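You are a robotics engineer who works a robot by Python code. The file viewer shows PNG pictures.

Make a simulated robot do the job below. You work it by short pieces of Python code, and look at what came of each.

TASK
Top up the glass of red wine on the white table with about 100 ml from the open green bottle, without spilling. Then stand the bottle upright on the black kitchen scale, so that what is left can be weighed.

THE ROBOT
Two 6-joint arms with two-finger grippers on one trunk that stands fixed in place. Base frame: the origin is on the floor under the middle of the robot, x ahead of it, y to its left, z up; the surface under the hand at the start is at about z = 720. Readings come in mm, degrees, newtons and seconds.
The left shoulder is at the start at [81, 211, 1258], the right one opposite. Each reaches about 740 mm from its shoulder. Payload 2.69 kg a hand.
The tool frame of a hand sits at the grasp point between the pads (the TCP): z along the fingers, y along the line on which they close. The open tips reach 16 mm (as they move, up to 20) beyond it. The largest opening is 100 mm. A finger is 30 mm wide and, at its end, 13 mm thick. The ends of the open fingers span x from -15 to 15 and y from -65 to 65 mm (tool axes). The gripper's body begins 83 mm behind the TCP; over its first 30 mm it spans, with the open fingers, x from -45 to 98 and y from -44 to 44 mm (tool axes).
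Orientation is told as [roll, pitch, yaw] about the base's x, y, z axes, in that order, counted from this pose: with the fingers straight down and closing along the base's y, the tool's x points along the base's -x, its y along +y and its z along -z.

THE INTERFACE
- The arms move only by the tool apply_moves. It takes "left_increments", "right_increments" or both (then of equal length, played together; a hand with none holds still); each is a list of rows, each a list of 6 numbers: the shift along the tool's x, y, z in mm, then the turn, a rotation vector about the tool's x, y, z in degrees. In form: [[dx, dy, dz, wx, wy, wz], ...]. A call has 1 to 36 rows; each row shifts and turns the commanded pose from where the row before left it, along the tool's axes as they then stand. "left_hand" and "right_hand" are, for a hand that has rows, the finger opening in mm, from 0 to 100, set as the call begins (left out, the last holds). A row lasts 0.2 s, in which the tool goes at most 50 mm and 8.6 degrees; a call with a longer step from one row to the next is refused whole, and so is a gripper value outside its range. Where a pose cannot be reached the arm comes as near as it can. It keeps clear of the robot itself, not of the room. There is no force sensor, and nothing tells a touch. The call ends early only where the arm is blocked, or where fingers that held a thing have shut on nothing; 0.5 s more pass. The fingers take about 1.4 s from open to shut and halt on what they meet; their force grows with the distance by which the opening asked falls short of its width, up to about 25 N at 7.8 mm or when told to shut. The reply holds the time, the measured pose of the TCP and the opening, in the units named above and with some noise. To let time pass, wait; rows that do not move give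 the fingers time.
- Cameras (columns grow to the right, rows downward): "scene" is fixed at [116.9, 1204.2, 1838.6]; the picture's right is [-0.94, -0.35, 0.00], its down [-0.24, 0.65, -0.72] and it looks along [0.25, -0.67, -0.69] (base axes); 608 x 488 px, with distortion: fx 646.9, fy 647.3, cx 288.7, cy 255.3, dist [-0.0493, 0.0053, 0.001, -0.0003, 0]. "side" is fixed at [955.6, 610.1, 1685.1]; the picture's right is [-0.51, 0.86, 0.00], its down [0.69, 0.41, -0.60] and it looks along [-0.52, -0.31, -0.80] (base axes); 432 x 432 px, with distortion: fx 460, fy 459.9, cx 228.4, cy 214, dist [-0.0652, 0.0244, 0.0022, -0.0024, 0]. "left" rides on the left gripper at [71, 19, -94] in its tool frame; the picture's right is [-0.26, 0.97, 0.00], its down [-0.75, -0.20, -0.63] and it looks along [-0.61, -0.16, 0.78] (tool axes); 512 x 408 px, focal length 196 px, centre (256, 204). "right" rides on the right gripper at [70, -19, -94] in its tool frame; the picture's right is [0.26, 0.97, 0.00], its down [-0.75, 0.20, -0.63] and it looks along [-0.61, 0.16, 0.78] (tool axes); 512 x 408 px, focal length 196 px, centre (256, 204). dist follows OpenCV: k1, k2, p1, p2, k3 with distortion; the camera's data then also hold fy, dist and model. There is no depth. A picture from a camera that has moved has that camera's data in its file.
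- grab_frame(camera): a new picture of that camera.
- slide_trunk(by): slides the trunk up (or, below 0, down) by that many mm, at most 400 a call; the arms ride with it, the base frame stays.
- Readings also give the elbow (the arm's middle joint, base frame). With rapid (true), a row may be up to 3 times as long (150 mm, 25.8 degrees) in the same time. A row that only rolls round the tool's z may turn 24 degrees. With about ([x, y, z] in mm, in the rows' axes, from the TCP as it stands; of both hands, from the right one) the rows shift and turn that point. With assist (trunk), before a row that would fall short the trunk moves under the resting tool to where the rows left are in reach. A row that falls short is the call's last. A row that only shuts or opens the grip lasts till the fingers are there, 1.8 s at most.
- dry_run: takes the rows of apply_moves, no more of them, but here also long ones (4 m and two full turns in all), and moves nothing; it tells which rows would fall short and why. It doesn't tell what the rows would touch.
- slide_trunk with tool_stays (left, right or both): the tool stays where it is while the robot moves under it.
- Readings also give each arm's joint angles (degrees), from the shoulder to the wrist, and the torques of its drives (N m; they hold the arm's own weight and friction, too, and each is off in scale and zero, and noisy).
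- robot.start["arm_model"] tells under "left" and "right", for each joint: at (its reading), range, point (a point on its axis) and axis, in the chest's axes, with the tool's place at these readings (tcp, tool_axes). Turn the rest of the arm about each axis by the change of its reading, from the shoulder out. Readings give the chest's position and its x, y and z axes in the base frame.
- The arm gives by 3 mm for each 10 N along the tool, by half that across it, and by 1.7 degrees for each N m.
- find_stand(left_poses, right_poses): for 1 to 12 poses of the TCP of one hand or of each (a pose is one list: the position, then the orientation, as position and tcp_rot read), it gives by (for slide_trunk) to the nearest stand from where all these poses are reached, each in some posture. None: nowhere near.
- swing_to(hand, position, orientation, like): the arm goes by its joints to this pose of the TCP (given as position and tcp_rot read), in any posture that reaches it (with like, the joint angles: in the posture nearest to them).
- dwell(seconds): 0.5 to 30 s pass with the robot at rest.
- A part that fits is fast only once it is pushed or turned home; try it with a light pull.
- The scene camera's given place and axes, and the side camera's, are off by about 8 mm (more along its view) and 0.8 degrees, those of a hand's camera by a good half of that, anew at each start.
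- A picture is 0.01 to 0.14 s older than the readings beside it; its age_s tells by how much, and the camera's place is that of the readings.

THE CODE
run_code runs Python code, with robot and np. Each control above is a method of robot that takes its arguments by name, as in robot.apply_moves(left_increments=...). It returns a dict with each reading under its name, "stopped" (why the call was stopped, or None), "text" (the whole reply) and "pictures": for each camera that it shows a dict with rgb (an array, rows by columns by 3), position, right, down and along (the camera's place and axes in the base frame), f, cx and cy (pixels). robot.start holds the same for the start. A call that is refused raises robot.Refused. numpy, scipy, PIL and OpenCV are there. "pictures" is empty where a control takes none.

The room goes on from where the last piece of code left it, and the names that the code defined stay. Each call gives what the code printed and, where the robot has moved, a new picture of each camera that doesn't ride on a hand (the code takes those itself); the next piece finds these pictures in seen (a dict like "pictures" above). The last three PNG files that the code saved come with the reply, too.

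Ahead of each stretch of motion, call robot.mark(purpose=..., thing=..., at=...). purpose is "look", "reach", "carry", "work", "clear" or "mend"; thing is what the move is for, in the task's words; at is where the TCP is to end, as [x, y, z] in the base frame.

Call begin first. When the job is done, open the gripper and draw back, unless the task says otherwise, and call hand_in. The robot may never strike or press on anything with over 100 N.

Request:
begin()

```text
The code runs in /workdir/runs/start0.
time: 0.0
left_position: [334.1, 370.1, 1200.8]
left_tcp_rot: [0.0, -0.1, 0.1]
left_width: 100.0
left_joint angles: [35.1, 95.4, 0.0, 127.9, 118.0, -110.7, 52.2]
left_joint torques: [6.03, 7.8, 0.49, -2.42, -0.77, 0.04, -0.03]
left_elbow: [136.9, 488.2, 1310.3]
right_position: [531.7, 43.7, 1198.0]
right_tcp_rot: [0.0, -0.1, 0.0]
right_width: 100.3
right_joint angles: [101.9, 0.2, 0.0, 18.9, -158.2, 113.6, -153.2]
right_joint torques: [13.95, 8.21, 0.77, 5.26, 0.85, 0.04, 0.01]
right_elbow: [352.1, -99.0, 1330.8]
trunk travel left (down, up): [-813.0, 127.0]
chest position: [-0.2, 0.1, 1254.7]
chest axes: [[1.0, 0.0004, -0.0002], [-0.0004, 1.0, -0.0002], [0.0002, 0.0002, 1.0]]
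at 0 s; pictures: scene, side
```

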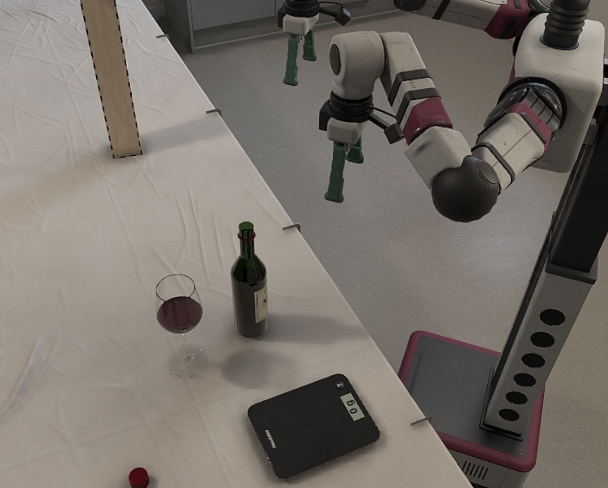

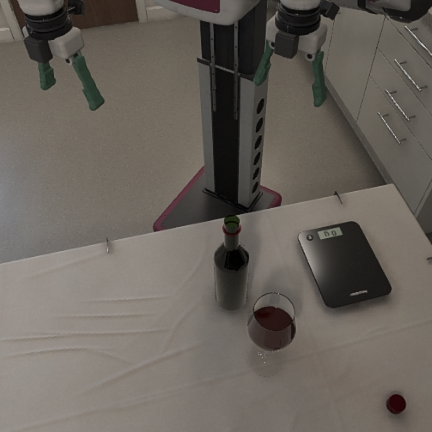

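```python
import cv2, json
from PIL import Image
print(robot.start.keys())
print(json.dumps(robot.start['arm_model'],default=lambda o:np.array(o).tolist()))
P={}
for c in ['scene','side','left','right']:
    r=robot.grab_frame(camera=c)
    P[c]=r['pictures'][c]
    print(c,{k:v for k,v in P[c].items() if k!='rgb'})
def crop(p,box,s,name,gain=1.0):
    im=p['rgb'][box[1]:box[3],box[0]:box[2]]
    im=cv2.resize(im,None,fx=s,fy=s,interpolation=cv2.INTER_CUBIC)
    im=np.clip(im.astype(float)*gain,0,255).astype(np.uint8)
    Image.fromarray(im).save(name)
crop(P['scene'],(130,200,310,400),5,'a.png',1.3)
crop(P['side'],(190,200,330,380),6,'b.png',1.6)
crop(P['left'],(0,0,512,408),2,'c.png')
```

```text
dict_keys(['stopped', 'text', 'time', 'left_position', 'left_tcp_rot', 'left_width', 'left_joint angles', 'left_joint torques', 'left_elbow', 'right_position', 'right_tcp_rot', 'right_width', 'right_joint angles', 'right_joint torques', 'right_elbow', 'trunk travel left (down, up)', 'chest position', 'chest axes', 'pictures', 'arm_model'])
{"left": {"at": [35.08, 95.41, 0.0, 127.87, 117.99, -110.69, 52.16], "range": [[-66.0, 170.0], [-23.0, 147.0], [0.0, 0.0], [2.0, 144.0], [-164.0, 164.0], [-115.0, 115.0], [-172.0, 172.0]], "point": [[69.8, 147.8, 0.1], [80.7, 211.0, 3.4], [90.8, 295.9, 14.6], [137.0, 489.5, 55.9], [196.6, 452.4, 94.6], [333.3, 369.1, 151.3], [333.4, 369.2, 96.3]], "axis": [[0.0, -0.9553, -0.2957], [0.8183, -0.1699, 0.5491], [0.0, 0.0, 0.0], [0.5627, 0.0419, -0.8256], [-0.574, 0.7385, -0.3538], [-0.7894, -0.6139, -0.0007], [-0.0009, 0.0, 1.0]], "slides": [false, false, false, false, false, false, false], "tcp": [333.5, 369.2, -53.7], "tool_axes": [[-1.0, -0.0006, -0.0009], [-0.0006, 1.0, 0.0], [0.0009, 0.0, -1.0]]}, "right": {"at": [101.9, 0.21, 0.0, 18.92,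 -158.19, 113.58, -153.25], "range": [[-66.0, 170.0], [-23.0, 147.0], [0.0, 0.0], [2.0, 144.0], [-164.0, 164.0], [-115.0, 115.0], [-172.0, 172.0]], "point": [[69.8, -148.3, 0.0], [88.4, -205.7, 21.9], [169.1, -176.6, 30.7], [351.9, -100.8, 77.1], [427.2, -74.2, 83.7], [532.6, 42.6, 147.8], [532.6, 42.7, 92.8]], "axis": [[0.0, -0.9554, 0.2953], [0.2063, -0.289, -0.9348], [0.0, 0.0, 0.0], [0.2857, -0.896, 0.34], [0.8184, 0.4127, 0.3999], [-0.4505, 0.8928, 0.0005], [-0.0004, 0.0003, -1.0]], "slides": [false, false, false, false, false, false, false], "tcp": [532.5, 42.7, -57.2], "tool_axes": [[-1.0, -0.0004, 0.0004], [-0.0004, 1.0, 0.0003], [-0.0004, 0.0003, -1.0]]}}
scene {'position': array([ 116.9, 1204.2, 1838.6]), 'right': array([-0.9355, -0.3532,  0.    ]), 'down': array([-0.2447,  0.648 , -0.7213]), 'along': array([ 0.2548, -0.6748, -0.6926]), 'f': 646.9, 'cx': 288.7, 'cy': 255.3, 'fy': 647.3, 'dist': array([-0.0493,  0.0053,  0.001 , -0.0003,  0.    ]), 'model': 'radial', 'age_s': 0.117}
side {'position': array([ 955.6,  610.1, 1685.1]), 'right': array([-0.5085,  0.8611,  0.    ]), 'down': array([ 0.6858,  0.405 , -0.6048]), 'along': array([-0.5207, -0.3075, -0.7964]), 'f': 460.0, 'cx': 228.4, 'cy': 214.0, 'fy': 459.9, 'dist': array([-0.0652,  0.0244,  0.0022, -0.0024,  0.    ]), 'model': 'radial', 'age_s': 0.128}
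left {'position': array([ 262.7,  389.5, 1295.3]), 'right': array([ 0.2569,  0.9664, -0.0015]), 'down': array([ 0.7502, -0.1985,  0.6308]), 'along': array([ 0.6093, -0.1632, -0.7759]), 'f': 196.4, 'cx': 256.0, 'cy': 204.0, 'age_s': 0.102}
right {'position': array([ 461.4,   24.9, 1291.5]), 'right': array([-2.583e-01,  9.661e-01,  4.000e-04]), 'down': array([0.7519, 0.2008, 0.628 ]), 'along': array([ 0.6067,  0.1625, -0.7782]), 'f': 196.4, 'cx': 256.0, 'cy': 204.0, 'age_s': 0.1}
at 0 s; pictures: a.png, b.png, c.png
```

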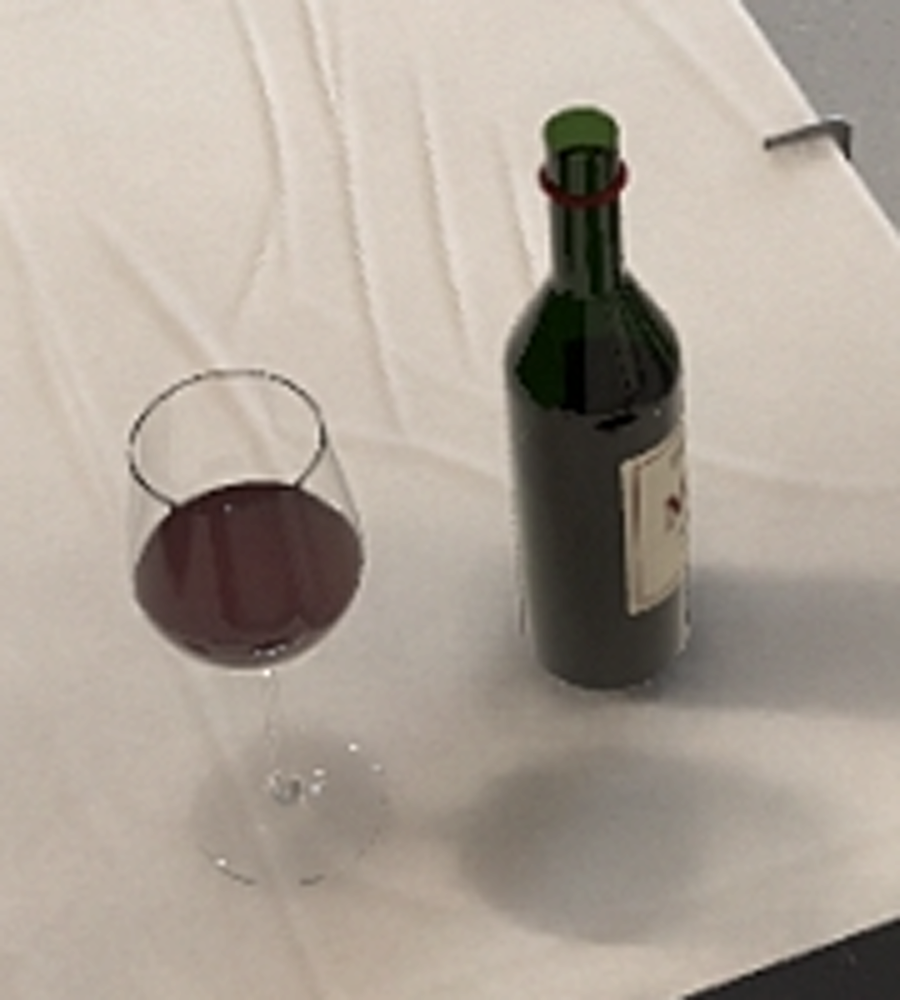

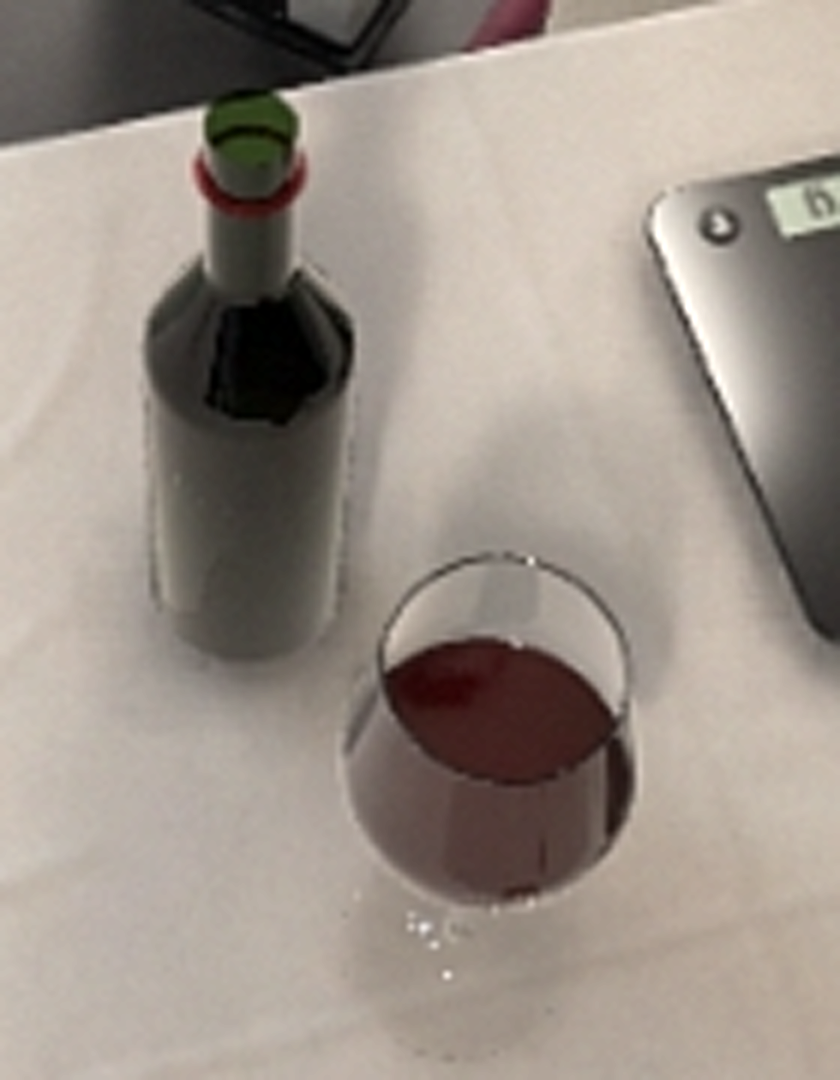

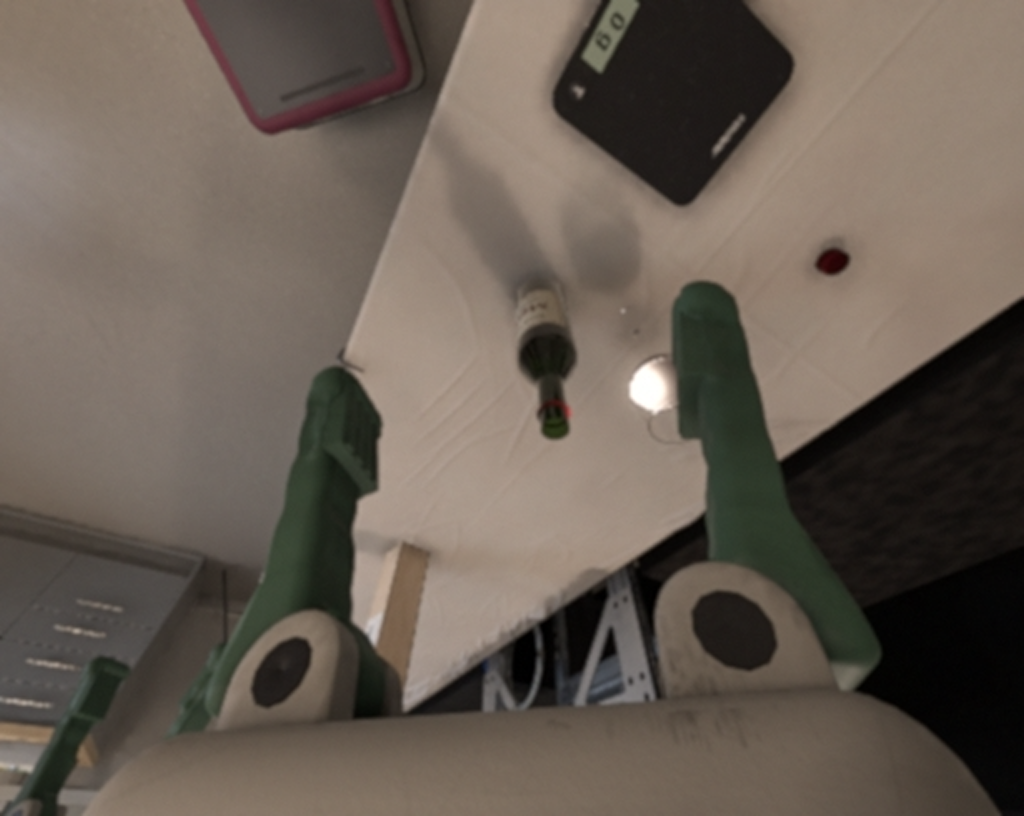

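```python
def grab(c,n=6):
    ims=[];ps=[]
    for i in range(n):
        p=robot.grab_frame(camera=c)['pictures'][c]; ims.append(p['rgb'].astype(float)); ps.append(p)
    p=dict(ps[-1]); p['rgb']=np.mean(ims,0)
    for k in ['position','right','down','along']:
        p[k]=np.mean([q[k] for q in ps],0)
    return p
def Kof(p): return np.array([[p['f'],0,p['cx']],[0,p.get('fy',p['f']),p['cy']],[0,0,1.]])
def Rof(p):
    R=np.array([p['right'],p['down'],p['along']],float)
    u,s,vt=np.linalg.svd(R); return u@vt
def proj(p,X):
    X=np.atleast_2d(np.array(X,float)); c=(X-p['position'])@Rof(p).T
    x=c[:,0]/c[:,2]; y=c[:,1]/c[:,2]
    if 'dist' in p:
        k1,k2,p1,p2,k3=p['dist']; r2=x*x+y*y; f=1+k1*r2+k2*r2**2+k3*r2**3
        x,y=x*f+2*p1*x*y+p2*(r2+2*x*x), y*f+p1*(r2+2*y*y)+2*p2*x*y
    return np.stack([p['f']*x+p['cx'],p.get('fy',p['f'])*y+p['cy']],1)
def ray(p,uv):
    n=cv2.undistortPoints(np.array(uv,float).reshape(1,1,2),Kof(p),np.array(p.get('dist',np.zeros(5)),float)).ravel()
    d=Rof(p).T@np.array([n[0],n[1],1.]); return d/np.linalg.norm(d)
def onz(p,uv,z):
    d=ray(p,uv); return p['position']+d*(z-p['position'][2])/d[2]
def tri(obs):
    A=np.zeros((3,3));b=np.zeros(3)
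    for p,uv in obs:
        d=ray(p,uv);M=np.eye(3)-np.outer(d,d);A+=M;b+=M@p['position']
    X=np.linalg.solve(A,b)
    return X,[np.round(proj(p,X)[0]-uv,1) for p,uv in obs]
def crop(p,box,s,name,gain=1.0,gamma=1.0,grid=True,pts=None):
    im=np.asarray(p['rgb'],float)[box[1]:box[3],box[0]:box[2]]
    im=cv2.resize(im,None,fx=s,fy=s,interpolation=cv2.INTER_CUBIC)
    im=(np.clip(im*gain/255,0,1)**gamma*255).astype(np.uint8).copy()
    if grid:
        st=10 if s>=4 else 20
        for u in range((box[0]//st+1)*st,box[2],st):
            x=int((u-box[0]+.5)*s); cv2.line(im,(x,0),(x,8),(0,0,255),1); cv2.putText(im,str(u),(x-12,20),0,0.35,(0,0,255),1)
        for v in range((box[1]//st+1)*st,box[3],st):
            y=int((v-box[1]+.5)*s); cv2.line(im,(0,y),(8,y),(0,0,255),1); cv2.putText(im,str(v),(10,y+4),0,0.35,(0,0,255),1)
    if pts is not None:
        for (u,v) in pts:
            cv2.circle(im,(int(round((u-box[0]+.5)*s-.5)),int(round((v-box[1]+.5)*s-.5))),1,(0,255,255),-1)
    Image.fromarray(im).save(name)
P0={c:grab(c,8) for c in ['scene','side','left','right']}
crop(P0['scene'],(145,210,285,390),7,'a.png',1.2,0.7)
crop(P0['side'],(200,205,310,385),7,'b.png',1.6,0.7)
crop(P0['right'],(0,0,512,408),2,'c.png',1.2,0.8)
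```

```text
at 0 s; pictures: a.png, b.png, c.png
```

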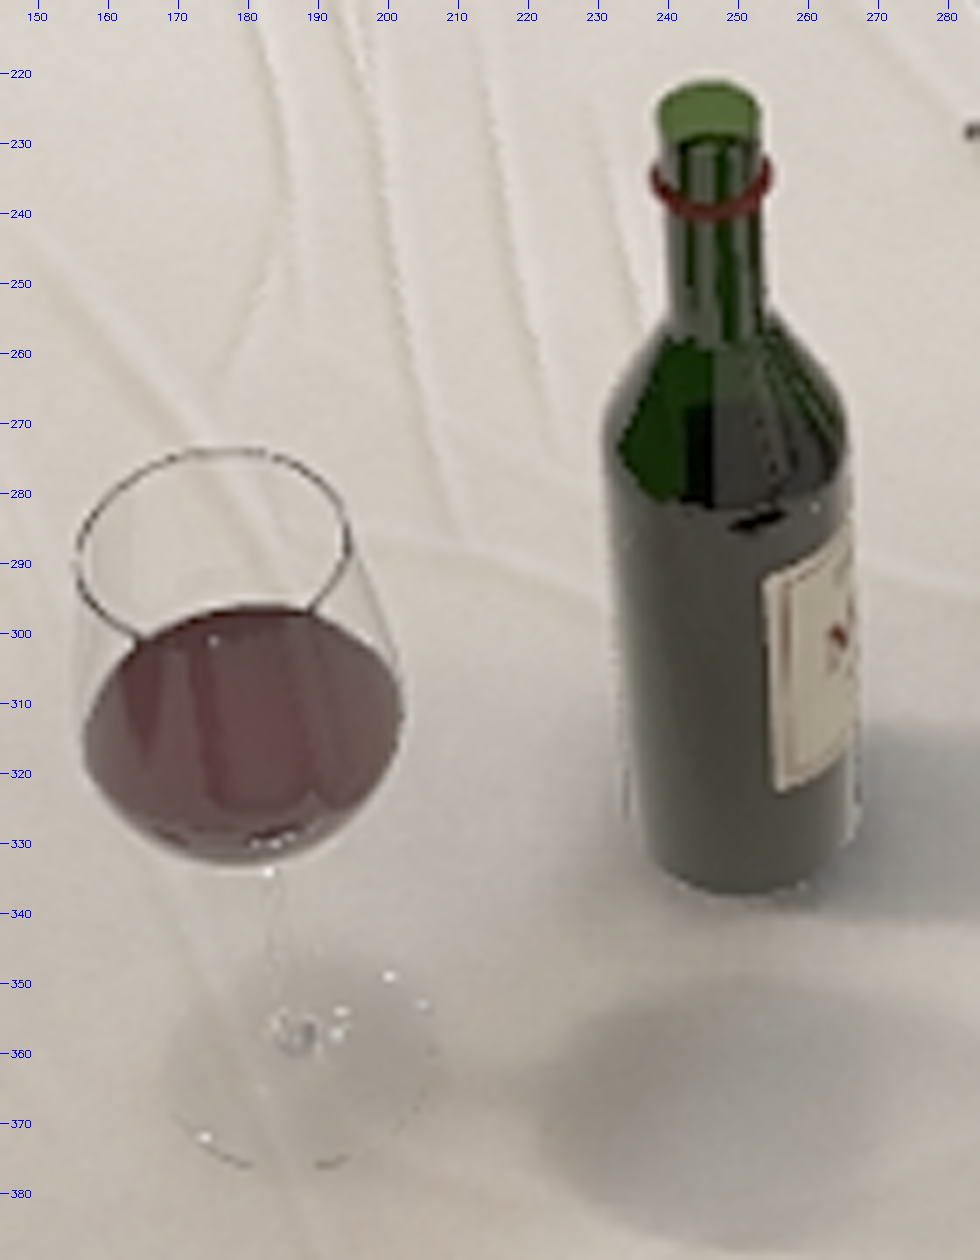

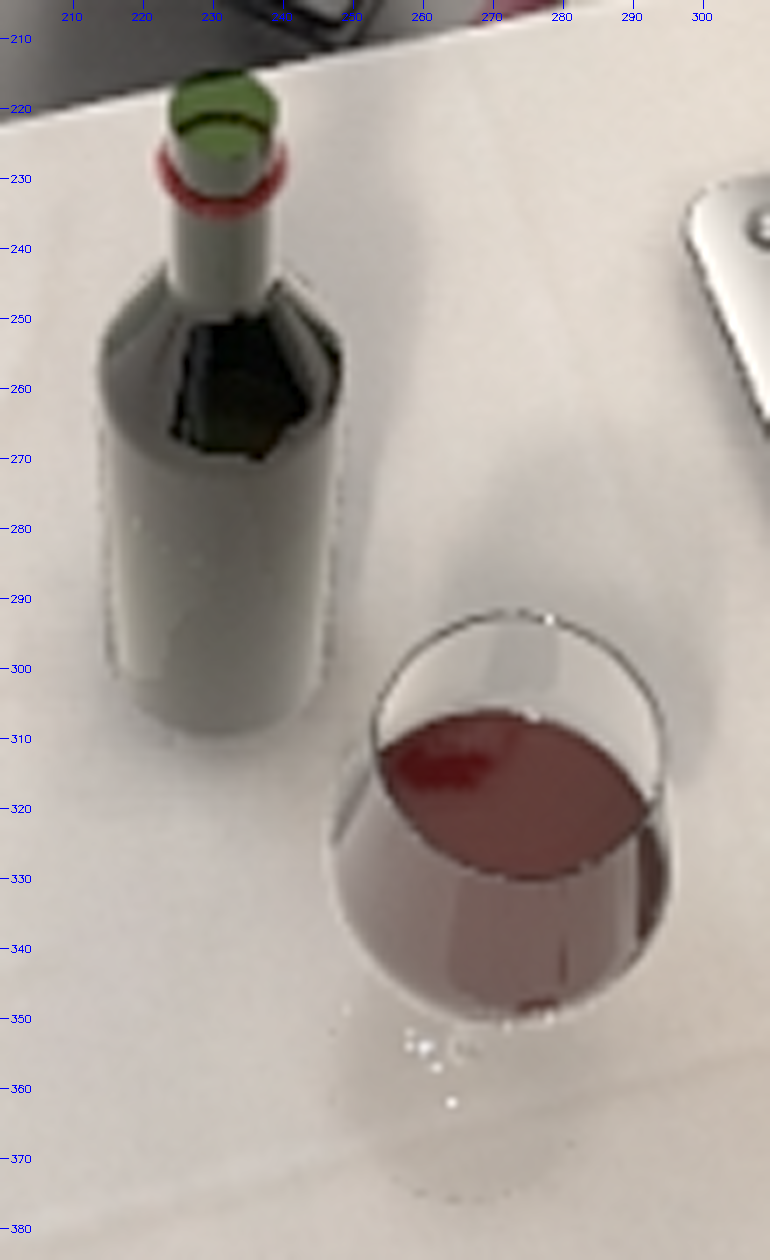

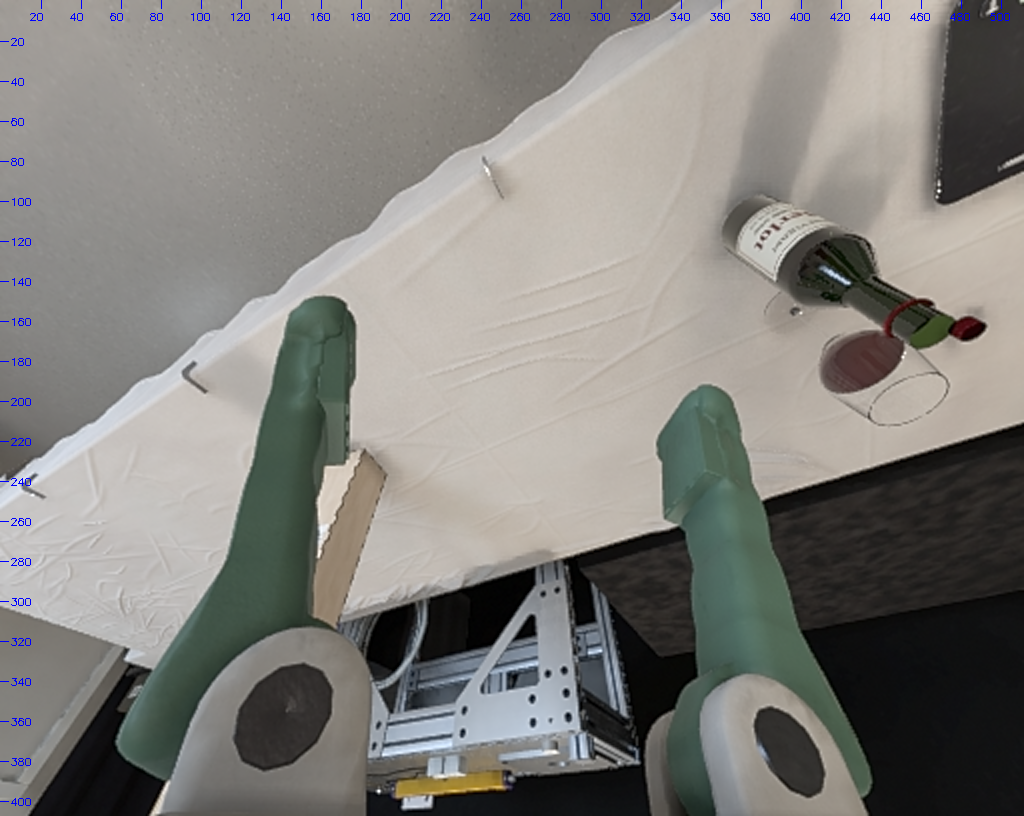

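```python
crop(P0['right'],(350,85,500,225),7,'a.png',1.2,0.7)
crop(P0['left'],(245,125,365,235),8,'b.png',1.3,0.7)
crop(P0['left'],(260,0,440,150),6,'c.png',1.3,0.7)
```

```text
at 0 s; pictures: a.png, b.png, c.png
```

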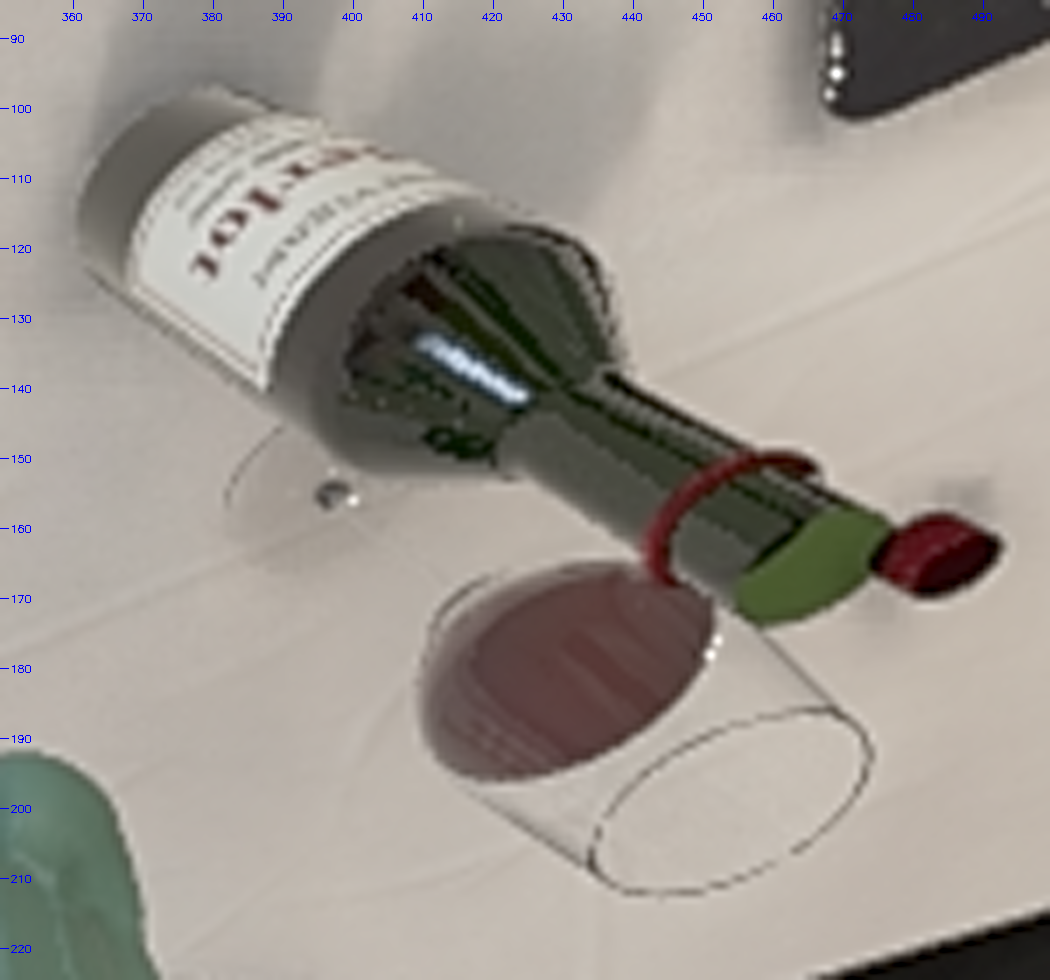

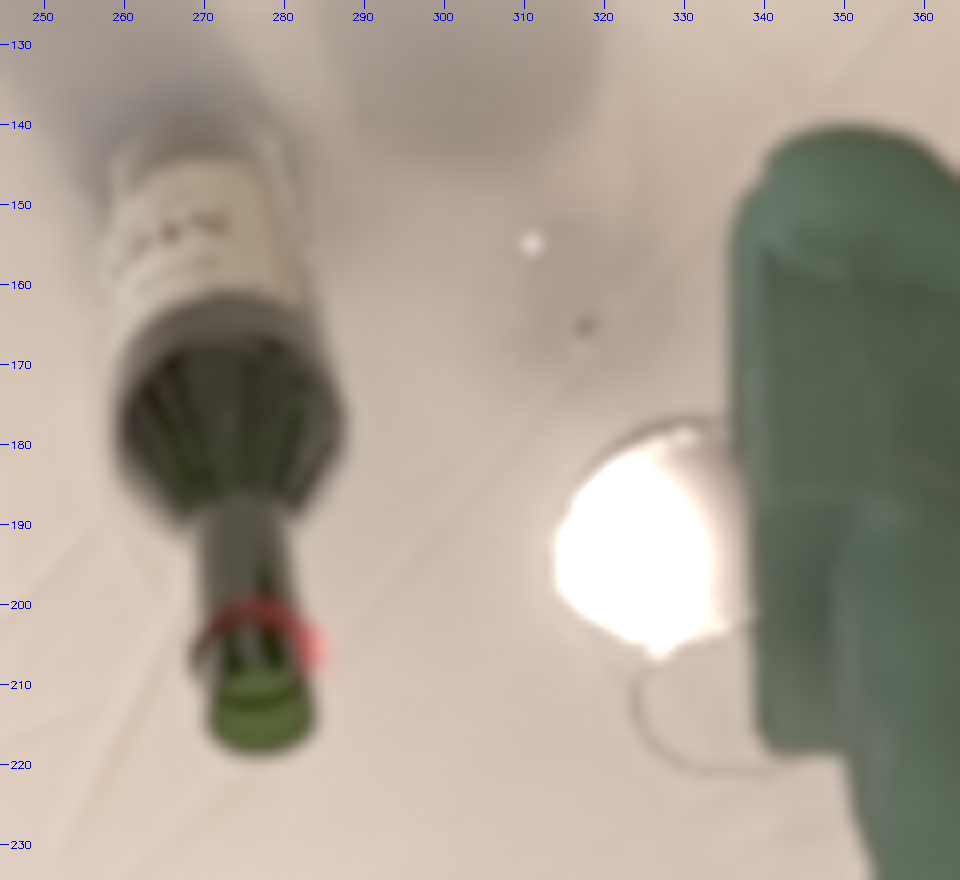

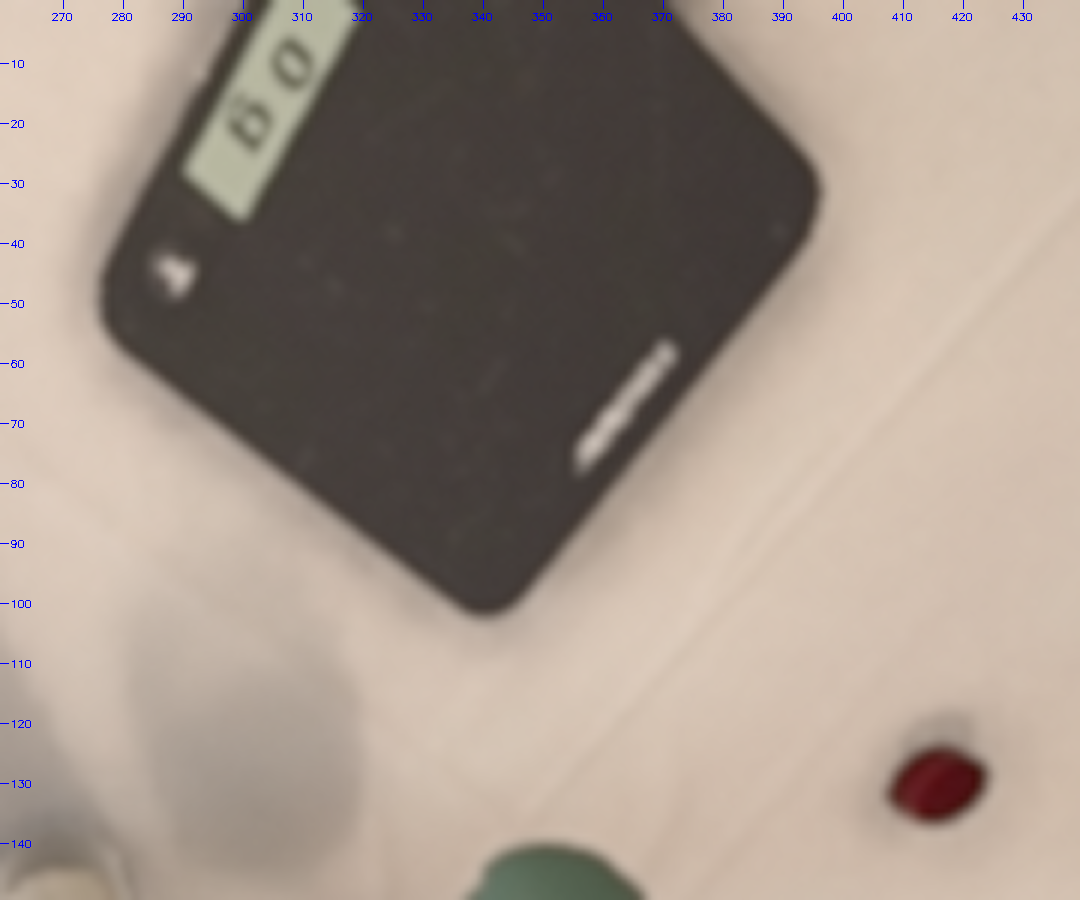

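```python
crop(P0['scene'],(110,360,440,488),4,'a.png',1.2,0.7)
crop(P0['side'],(280,175,432,425),5,'b.png',1.6,0.7)
crop(P0['side'],(0,0,432,260),3,'c.png',1.6,0.7)
```

```text
at 0 s; pictures: a.png, b.png, c.png
```

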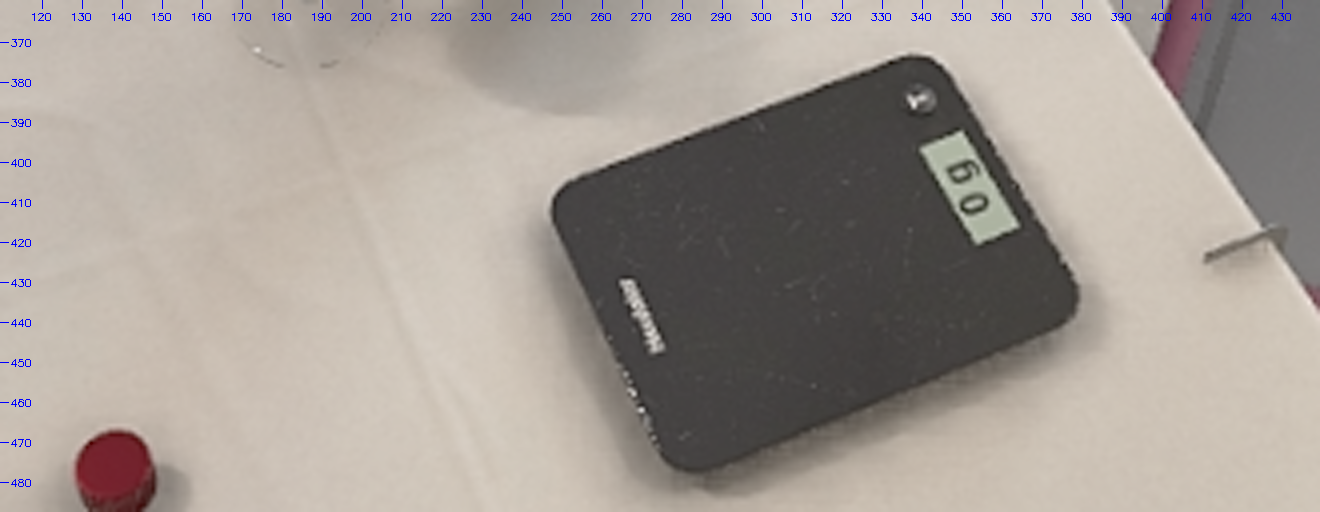

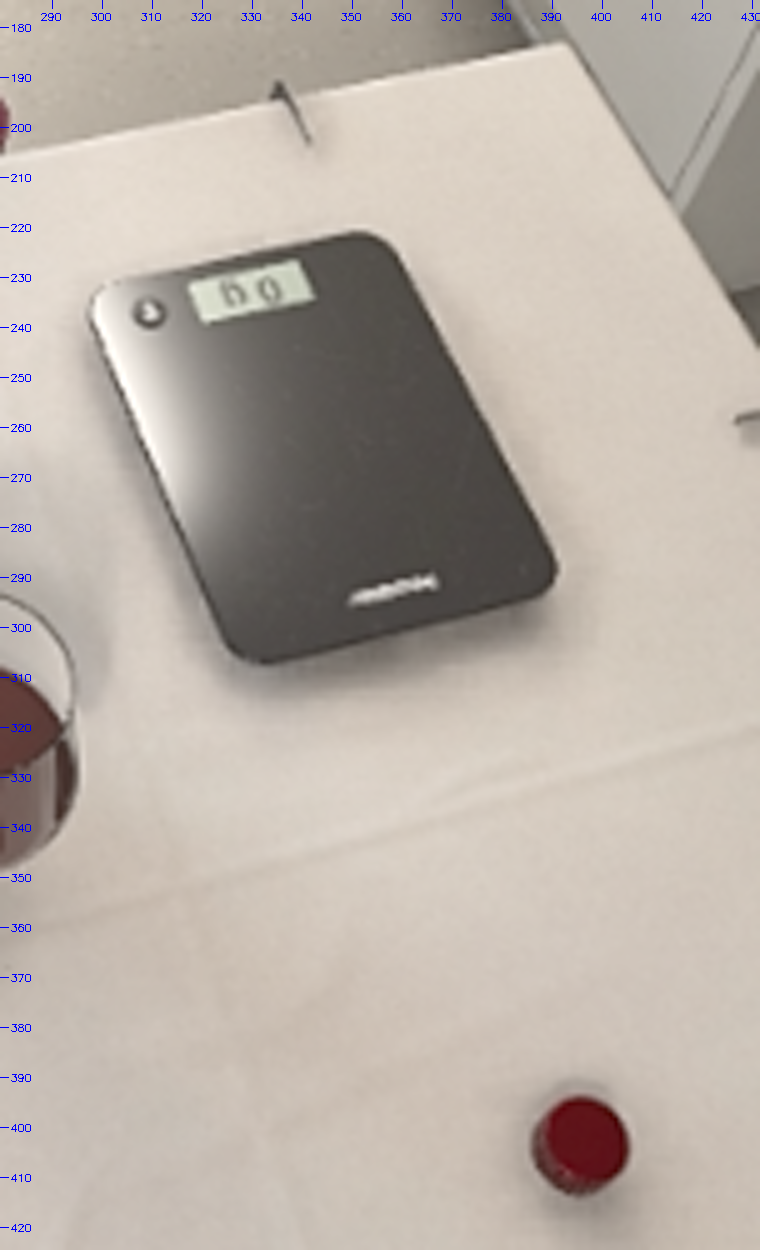

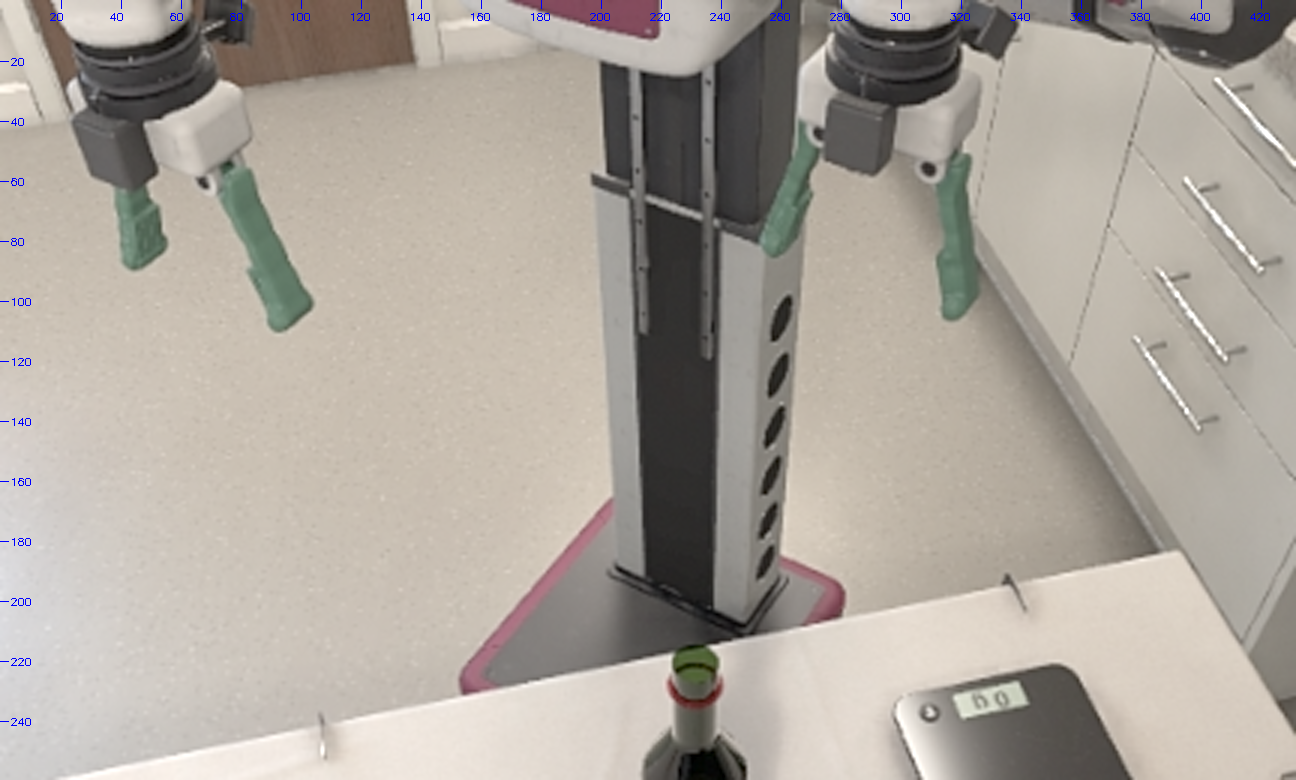

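```python
from scipy.spatial.transform import Rotation as Rot
from scipy.optimize import least_squares
R0=np.diag([-1.,1,-1])
def Rtool(rpy): return Rot.from_euler('xyz',rpy,degrees=True).as_matrix()@R0
def rpyof(R): return Rot.from_matrix(R@R0.T).as_euler('xyz',degrees=True)
OBS={
'mouth':dict(scene=(245.7,225.9),side=(231.4,220.6),left=(277.1,213.6),right=(465.8,165.4)),
'rim':dict(scene=(175.0,289.1),side=(273.6,311.0),right=(454.1,198.9)),
'stem':dict(scene=(186.9,357.1),side=(265.9,354.2),left=(317.6,165.1),right=(397.2,155.1)),
'cap':dict(scene=(138,475.5),side=(396.7,402.5),left=(416.7,131.2),right=(485.2,165.2)),
'T':dict(scene=(339.5,384.5),side=(309.3,237.1),left=(288.5,45.2)),
'd1':dict(scene=(350,392),side=(317.1,230.9),left=(289.8,28.3)),
'd2':dict(scene=(339.5,396.3),side=(320.1,239.3),left=(300,36.7)),
'd3':dict(scene=(364.5,416.8),side=(339.5,226.5)),
'd4':dict(scene=(353.8,421),side=(342.9,234.7)),
'logo':dict(scene=(270,438.5),side=(358.3,292.5),left=(363.7,67.2)),
'clip':dict(scene=(410.8,424.5),side=(341.7,203.3)),
}
for k,o in OBS.items():
    print(k,*tri([(P0[c],uv) for c,uv in o.items()]))
tips=[]
for h in ['left','right']:
    R=Rtool(robot.start[h+'_tcp_rot']);p=np.array(robot.start[h+'_position'])
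    for y in (-63,-50,50,63):
        for x in (-15,15): tips.append(p+R@[x,y,16])
crop(P0['side'],(20,40,340,130),4,'a.png',1.6,0.7,pts=proj(P0['side'],tips))
crop(P0['scene'],(270,20,390,220),6,'b.png',1.6,0.7,pts=proj(P0['scene'],tips))
crop(P0['left'],(120,120,400,280),4,'c.png',1.6,0.7,pts=proj(P0['left'],tips[:8]))
```

```text
mouth [ 520.54949581  364.46556617 1018.81720743] [array([0.7, 2.4]), array([ 2.4, -3.8]), array([1.1, 2.9]), array([-7.3,  0.6])]
rim [608.91159474 503.48389599 951.63197584] [array([0.3, 1.1]), array([ 3.3, -3.4]), array([-5.2,  2.2])]
stem [607.10432604 501.58101232 734.56485754] [array([2.2, 3. ]), array([ 1.8, -2.7]), array([0.3, 2. ]), array([-2.7,  1.5])]
cap [564.87162485 775.81404869 743.42051417] [array([2.7, 2.6]), array([ 2.2, -3.7]), array([0.8, 2. ]), array([-4.8,  1.6])]
T [288.57134858 454.45652165 736.18300458] [array([0.4, 2.4]), array([ 0.8, -1.8]), array([-1.1,  3.9])]
d1 [262.06449985 463.03044251 736.08708731] [array([1.2, 2.1]), array([ 0.4, -1.6]), array([-0.4,  4.3])]
d2 [280.45242808 480.78481941 735.59065143] [array([0.3, 2.2]), array([ 0.9, -1.8]), array([-1.3,  3.9])]
d3 [223.30778988 506.3528425  735.73172614] [array([-0.7,  0.8]), array([-0.4, -0.7])]
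d4 [240.81905165 522.66047842 734.147973  ] [array([-1.1,  1.1]), array([-0.5, -1. ])]
logo [373.94168447 618.17974835 737.20749964] [array([1.1, 2.3]), array([ 0.9, -1.6]), array([-1.6,  3.8])]
clip [134.47778945 480.20906919 718.23626671] [array([-0.7,  0.8]), array([-0.3, -0.7])]
at 0 s; pictures: a.png, b.png, c.png
```

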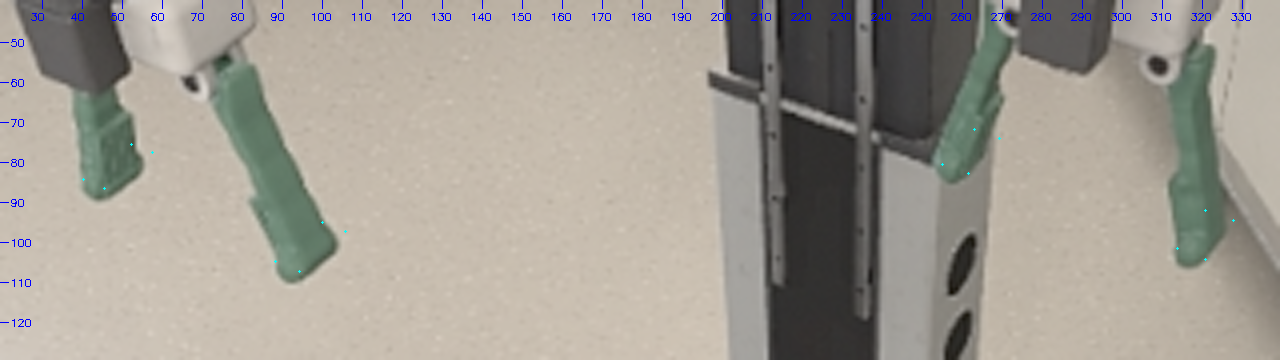

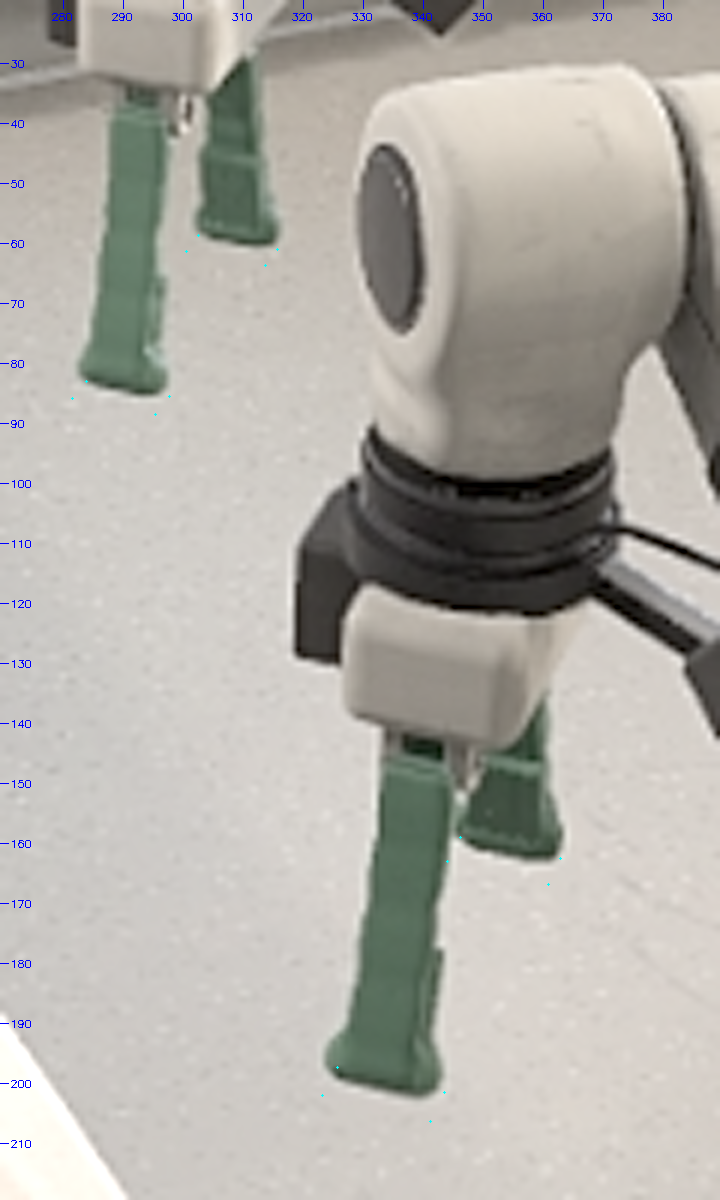

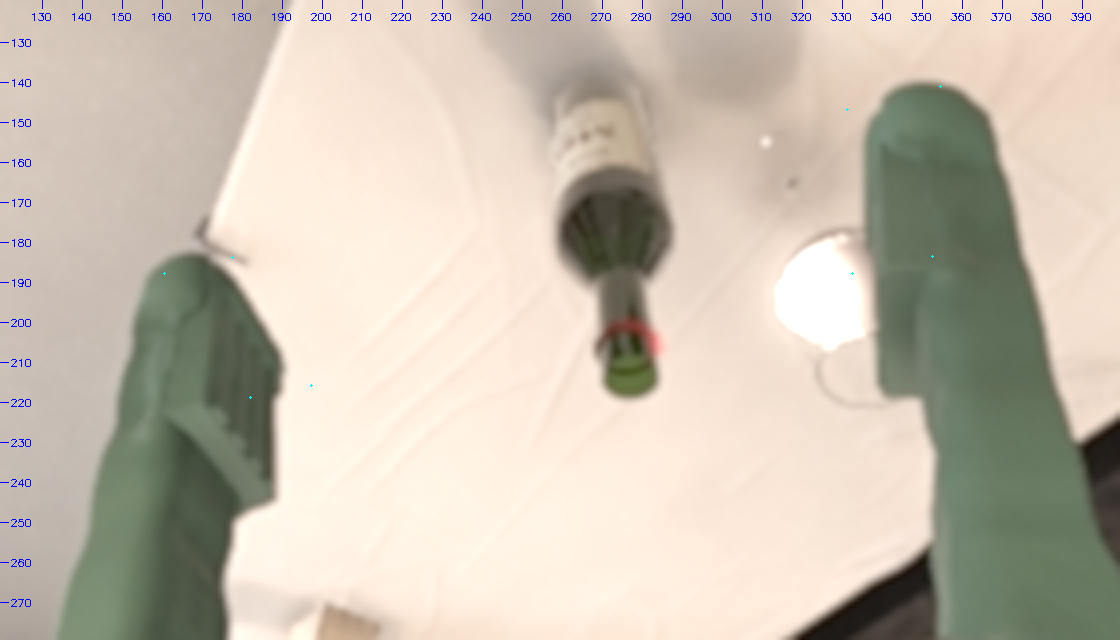

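```python
def tp(r,h,v): return np.array(r[h+'_position'])+Rtool(r[h+'_tcp_rot'])@np.array(v,float)
s0=robot.start
KN=[('scene',tp(s0,'left',[0,58,10]),(333.3,197.5)),('scene',tp(s0,'left',[0,-58,10]),(354.5,158.2)),
('scene',tp(s0,'right',[0,58,10]),(290.2,81.3)),('scene',tp(s0,'right',[0,-58,10]),(309.2,56.5)),
('side',tp(s0,'left',[0,58,10]),(319.3,98)),('side',tp(s0,'left',[0,-58,10]),(260,77)),
('side',tp(s0,'right',[0,58,10]),(96.3,102.8)),('side',tp(s0,'right',[0,-58,10]),(47.5,83))]
OBS['clip2']=dict(scene=(283,228.5),side=(107.3,251.5),left=(180.5,184.8),right=(250.5,97.5))
cams=['scene','side','left','right']
def adj(p,d):
    q=dict(p);R=Rof(p)
    q['position']=p['position']+R.T@d[:3]
    R=Rot.from_rotvec(d[3:],degrees=True).as_matrix()@R
    q['right'],q['down'],q['along']=R
    return q
keys=list(OBS)
def res(x):
    D=x[:24].reshape(4,6);X=x[24:].reshape(-1,3);r=[]
    Q={c:adj(P0[c],D[i]) for i,c in enumerate(cams)}
    for i,c in enumerate(cams):
        s=1 if i<2 else .55
        r+=list(D[i]/(s*np.array([5,5,8,.5,.5,.5])))
    for k,Xk in zip(keys,X):
        for c,uv in OBS[k].items(): r+=list((proj(Q[c],Xk)[0]-uv)/(0.5 if k not in('cap','clip2') else 1.0))
    for c,Xk,uv in KN: r+=list((proj(Q[c],Xk)[0]-uv)/0.9)
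    Xd=dict(zip(keys,X))
    r+=list((Xd['rim'][:2]-Xd['stem'][:2])/0.7)
    for k in ['d2','d3','d4','logo']: r.append((Xd[k][2]-Xd['d1'][2])/0.5)
    r.append((Xd['clip'][2]-Xd['clip2'][2])/1)
    return np.array(r)
x0=np.r_[np.zeros(24),np.concatenate([tri([(P0[c],uv) for c,uv in OBS[k].items()])[0] for k in keys])]
sol=least_squares(res,x0);print(sol.cost,len(sol.fun)-len(x0))
np.set_printoptions(precision=2,suppress=True,linewidth=160)
DC=dict(zip(cams,sol.x[:24].reshape(4,6)));print(DC)
cov=np.linalg.inv(sol.jac.T@sol.jac);sd=np.sqrt(np.diag(cov))[24:].reshape(-1,3)
for k,X,s in zip(keys,sol.x[24:].reshape(-1,3),sd):print(k,X,s)
Q0={c:adj(P0[c],DC[c]) for c in cams}
print(sol.fun)
```

```text
19.02022659792469 61
{'scene': array([-1.29, -0.23, -0.03,  0.2 , -0.08,  0.31]), 'side': array([ 3.  , -0.33, -5.82, -0.31,  0.02, -0.13]), 'left': array([0.8 , 3.8 , 0.02, 0.33, 0.  , 0.14]), 'right': array([-2.53, -1.38,  8.66,  0.16,  0.32, -0.19])}
mouth [ 522.69  363.45 1017.33] [1.11 1.22 1.46]
rim [609.61 501.83 946.26] [1.43 1.46 1.86]
stem [609.62 501.16 732.33] [1.55 1.55 2.69]
cap [567.89 776.38 739.51] [2.19 2.41 3.28]
T [287.84 455.59 739.19] [1.72 1.72 2.95]
d1 [261.45 464.   738.51] [1.76 1.74 2.65]
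d2 [279.72 481.9  738.49] [1.74 1.73 2.67]
d3 [218.68 509.12 738.53] [1.95 1.93 2.69]
d4 [236.23 525.8  738.4 ] [1.93 1.92 2.69]
logo [372.95 619.43 738.62] [1.76 1.87 2.66]
clip [130.13 483.18 722.3 ] [2.2  2.11 3.22]
clip2 [572.24  34.73 722.29] [1.99 2.61 3.26]
[-0.26 -0.05 -0.    0.4  -0.17  0.62  0.6  -0.07 -0.73 -0.61  0.03 -0.26  0.29  1.38  0.    1.2   0.    0.52 -0.92 -0.5   1.97  0.58  1.18 -0.68 -0.47  0.11
 -0.52 -0.17  0.56  0.51  0.08 -0.84  0.65 -0.85  0.77 -0.46 -1.32  0.2   0.94  0.83 -0.22  1.    0.03  0.42  1.41  0.92  0.13  0.28 -0.2  -0.2   0.17  0.24
 -0.08  0.28 -0.69  0.16  0.25 -0.36 -0.51 -0.22  0.71 -0.1  -0.84  0.35  0.84  0.05 -1.   -0.07  0.34 -0.31 -0.6  -0.53  0.12 -0.03 -0.    0.2  -0.67  0.02
  0.18 -1.08  0.1   0.48  0.31  0.03 -0.63  0.29  0.11 -0.11  0.09  0.2   0.43 -0.07  0.08 -0.11  0.69  0.07 -0.31  0.14  0.29  0.09 -0.2  -0.49 -0.22 -0.08
  0.   -0.38  0.28  1.15 -0.39  1.11  0.11 -0.33 -0.36 -0.88 -0.01  0.95 -0.04  0.03 -0.23  0.21  0.  ]
at 0 s; pictures: none, as the robot has not moved
```

```python
B=np.array([522.7,363.5]);G=np.array([609.6,501.6])
def circ(c,z,r,n=48):
    a=np.linspace(0,2*np.pi,n,endpoint=False);return np.stack([c[0]+r*np.cos(a),c[1]+r*np.sin(a),np.full(n,z)],1)
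def px(box,s,pts): return [(box[0]+x/s-.5,box[1]+y/s-.5) for x,y in pts]
def fitcirc(obs,c0,z0,r0,fixc=False):
    def f(x):
        c=c0 if fixc else x[2:]
        return np.array([np.linalg.norm(onz(p,uv,x[0])[:2]-c)-x[1] for p,uvs in obs for uv in uvs])
    s=least_squares(f,[z0,r0]+([] if fixc else list(c0)));return s.x,s.fun
bs,bd,br=(145,210),(200,205),(350,85)
print('rim',fitcirc([(Q0['scene'],px(bs,7,[(77,565),(100,510),(160,463),(230,451),(300,470),(348,540),(335,585),(310,610),(135,637),(90,605)])),
 (Q0['side'],px(bd,7,[(373,730),(400,660),(510,611),(610,650),(664,750),(645,815),(530,880),(420,835)])),
 (Q0['right'],px(br,7,[(592,855),(640,780),(720,730),(820,709),(872,755),(830,828),(740,878),(660,894)]))],G,946,35))
print('wine',fitcirc([(Q0['scene'],px(bs,7,[(84,735),(105,677),(140,640),(200,612),(255,605),(310,613),(370,650),(401,705)])),
 (Q0['side'],px(bd,7,[(380,755),(430,722),(490,710),(560,723),(610,758),(648,810)])),
 (Q0['right'],px(br,7,[(500,780),(570,768),(640,728),(690,675),(714,620)]))],G,880,42,True))
print('wine',fitcirc([(Q0['scene'],px(bs,7,[(84,735),(105,677),(140,640),(200,612),(255,605),(310,613),(370,650),(401,705)])),
 (Q0['side'],px(bd,7,[(380,755),(430,722),(490,710),(560,723),(610,758),(648,810)])),
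 (Q0['right'],px(br,7,[(500,780),(570,768),(640,728),(690,675),(714,620)]))],G,880,42))
mod=np.vstack([circ(B,720,38),circ(B,900,38),circ(B,945,15),circ(B,1017.3,14.5),circ(G,946.3,37),circ(G,721,42)])
crop(Q0['scene'],(145,210,285,390),7,'a.png',1.2,0.7,pts=proj(Q0['scene'],mod))
crop(Q0['side'],(200,205,310,385),7,'b.png',1.6,0.7,pts=proj(Q0['side'],mod))
crop(Q0['right'],(350,85,500,225),7,'c.png',1.2,0.7,pts=proj(Q0['right'],mod))
```

```text
rim (array([948.32,  36.25, 610.33, 501.56]), array([ 0.06, -0.99,  0.39,  0.03, -0.82, -0.06,  0.61,  0.16,  0.08,  0.47,  0.64,  0.89,  0.51, -0.83, -0.1 , -0.38,  0.46, -0.28,  0.68, -0.81, -0.48,
        0.14, -0.43,  0.96, -0.36, -0.57]))
wine (array([875.86,  44.06]), array([ 0.97,  1.62,  2.61,  2.44,  1.57,  0.52, -1.24, -0.53, -0.36, -0.24, -0.19, -0.03, -0.83, -0.75,  0.24,  0.4 , -1.64, -3.04, -1.52]))
wine (array([875.09,  44.53, 611.04, 500.7 ]), array([-0.25,  0.13,  1.07,  1.04,  0.4 , -0.31, -1.49, -0.24, -1.11, -0.22,  0.51,  1.24,  0.66,  0.69, -0.82,  0.47, -0.57, -1.37,  0.17]))
at 0 s; pictures: a.png, b.png, c.png
```

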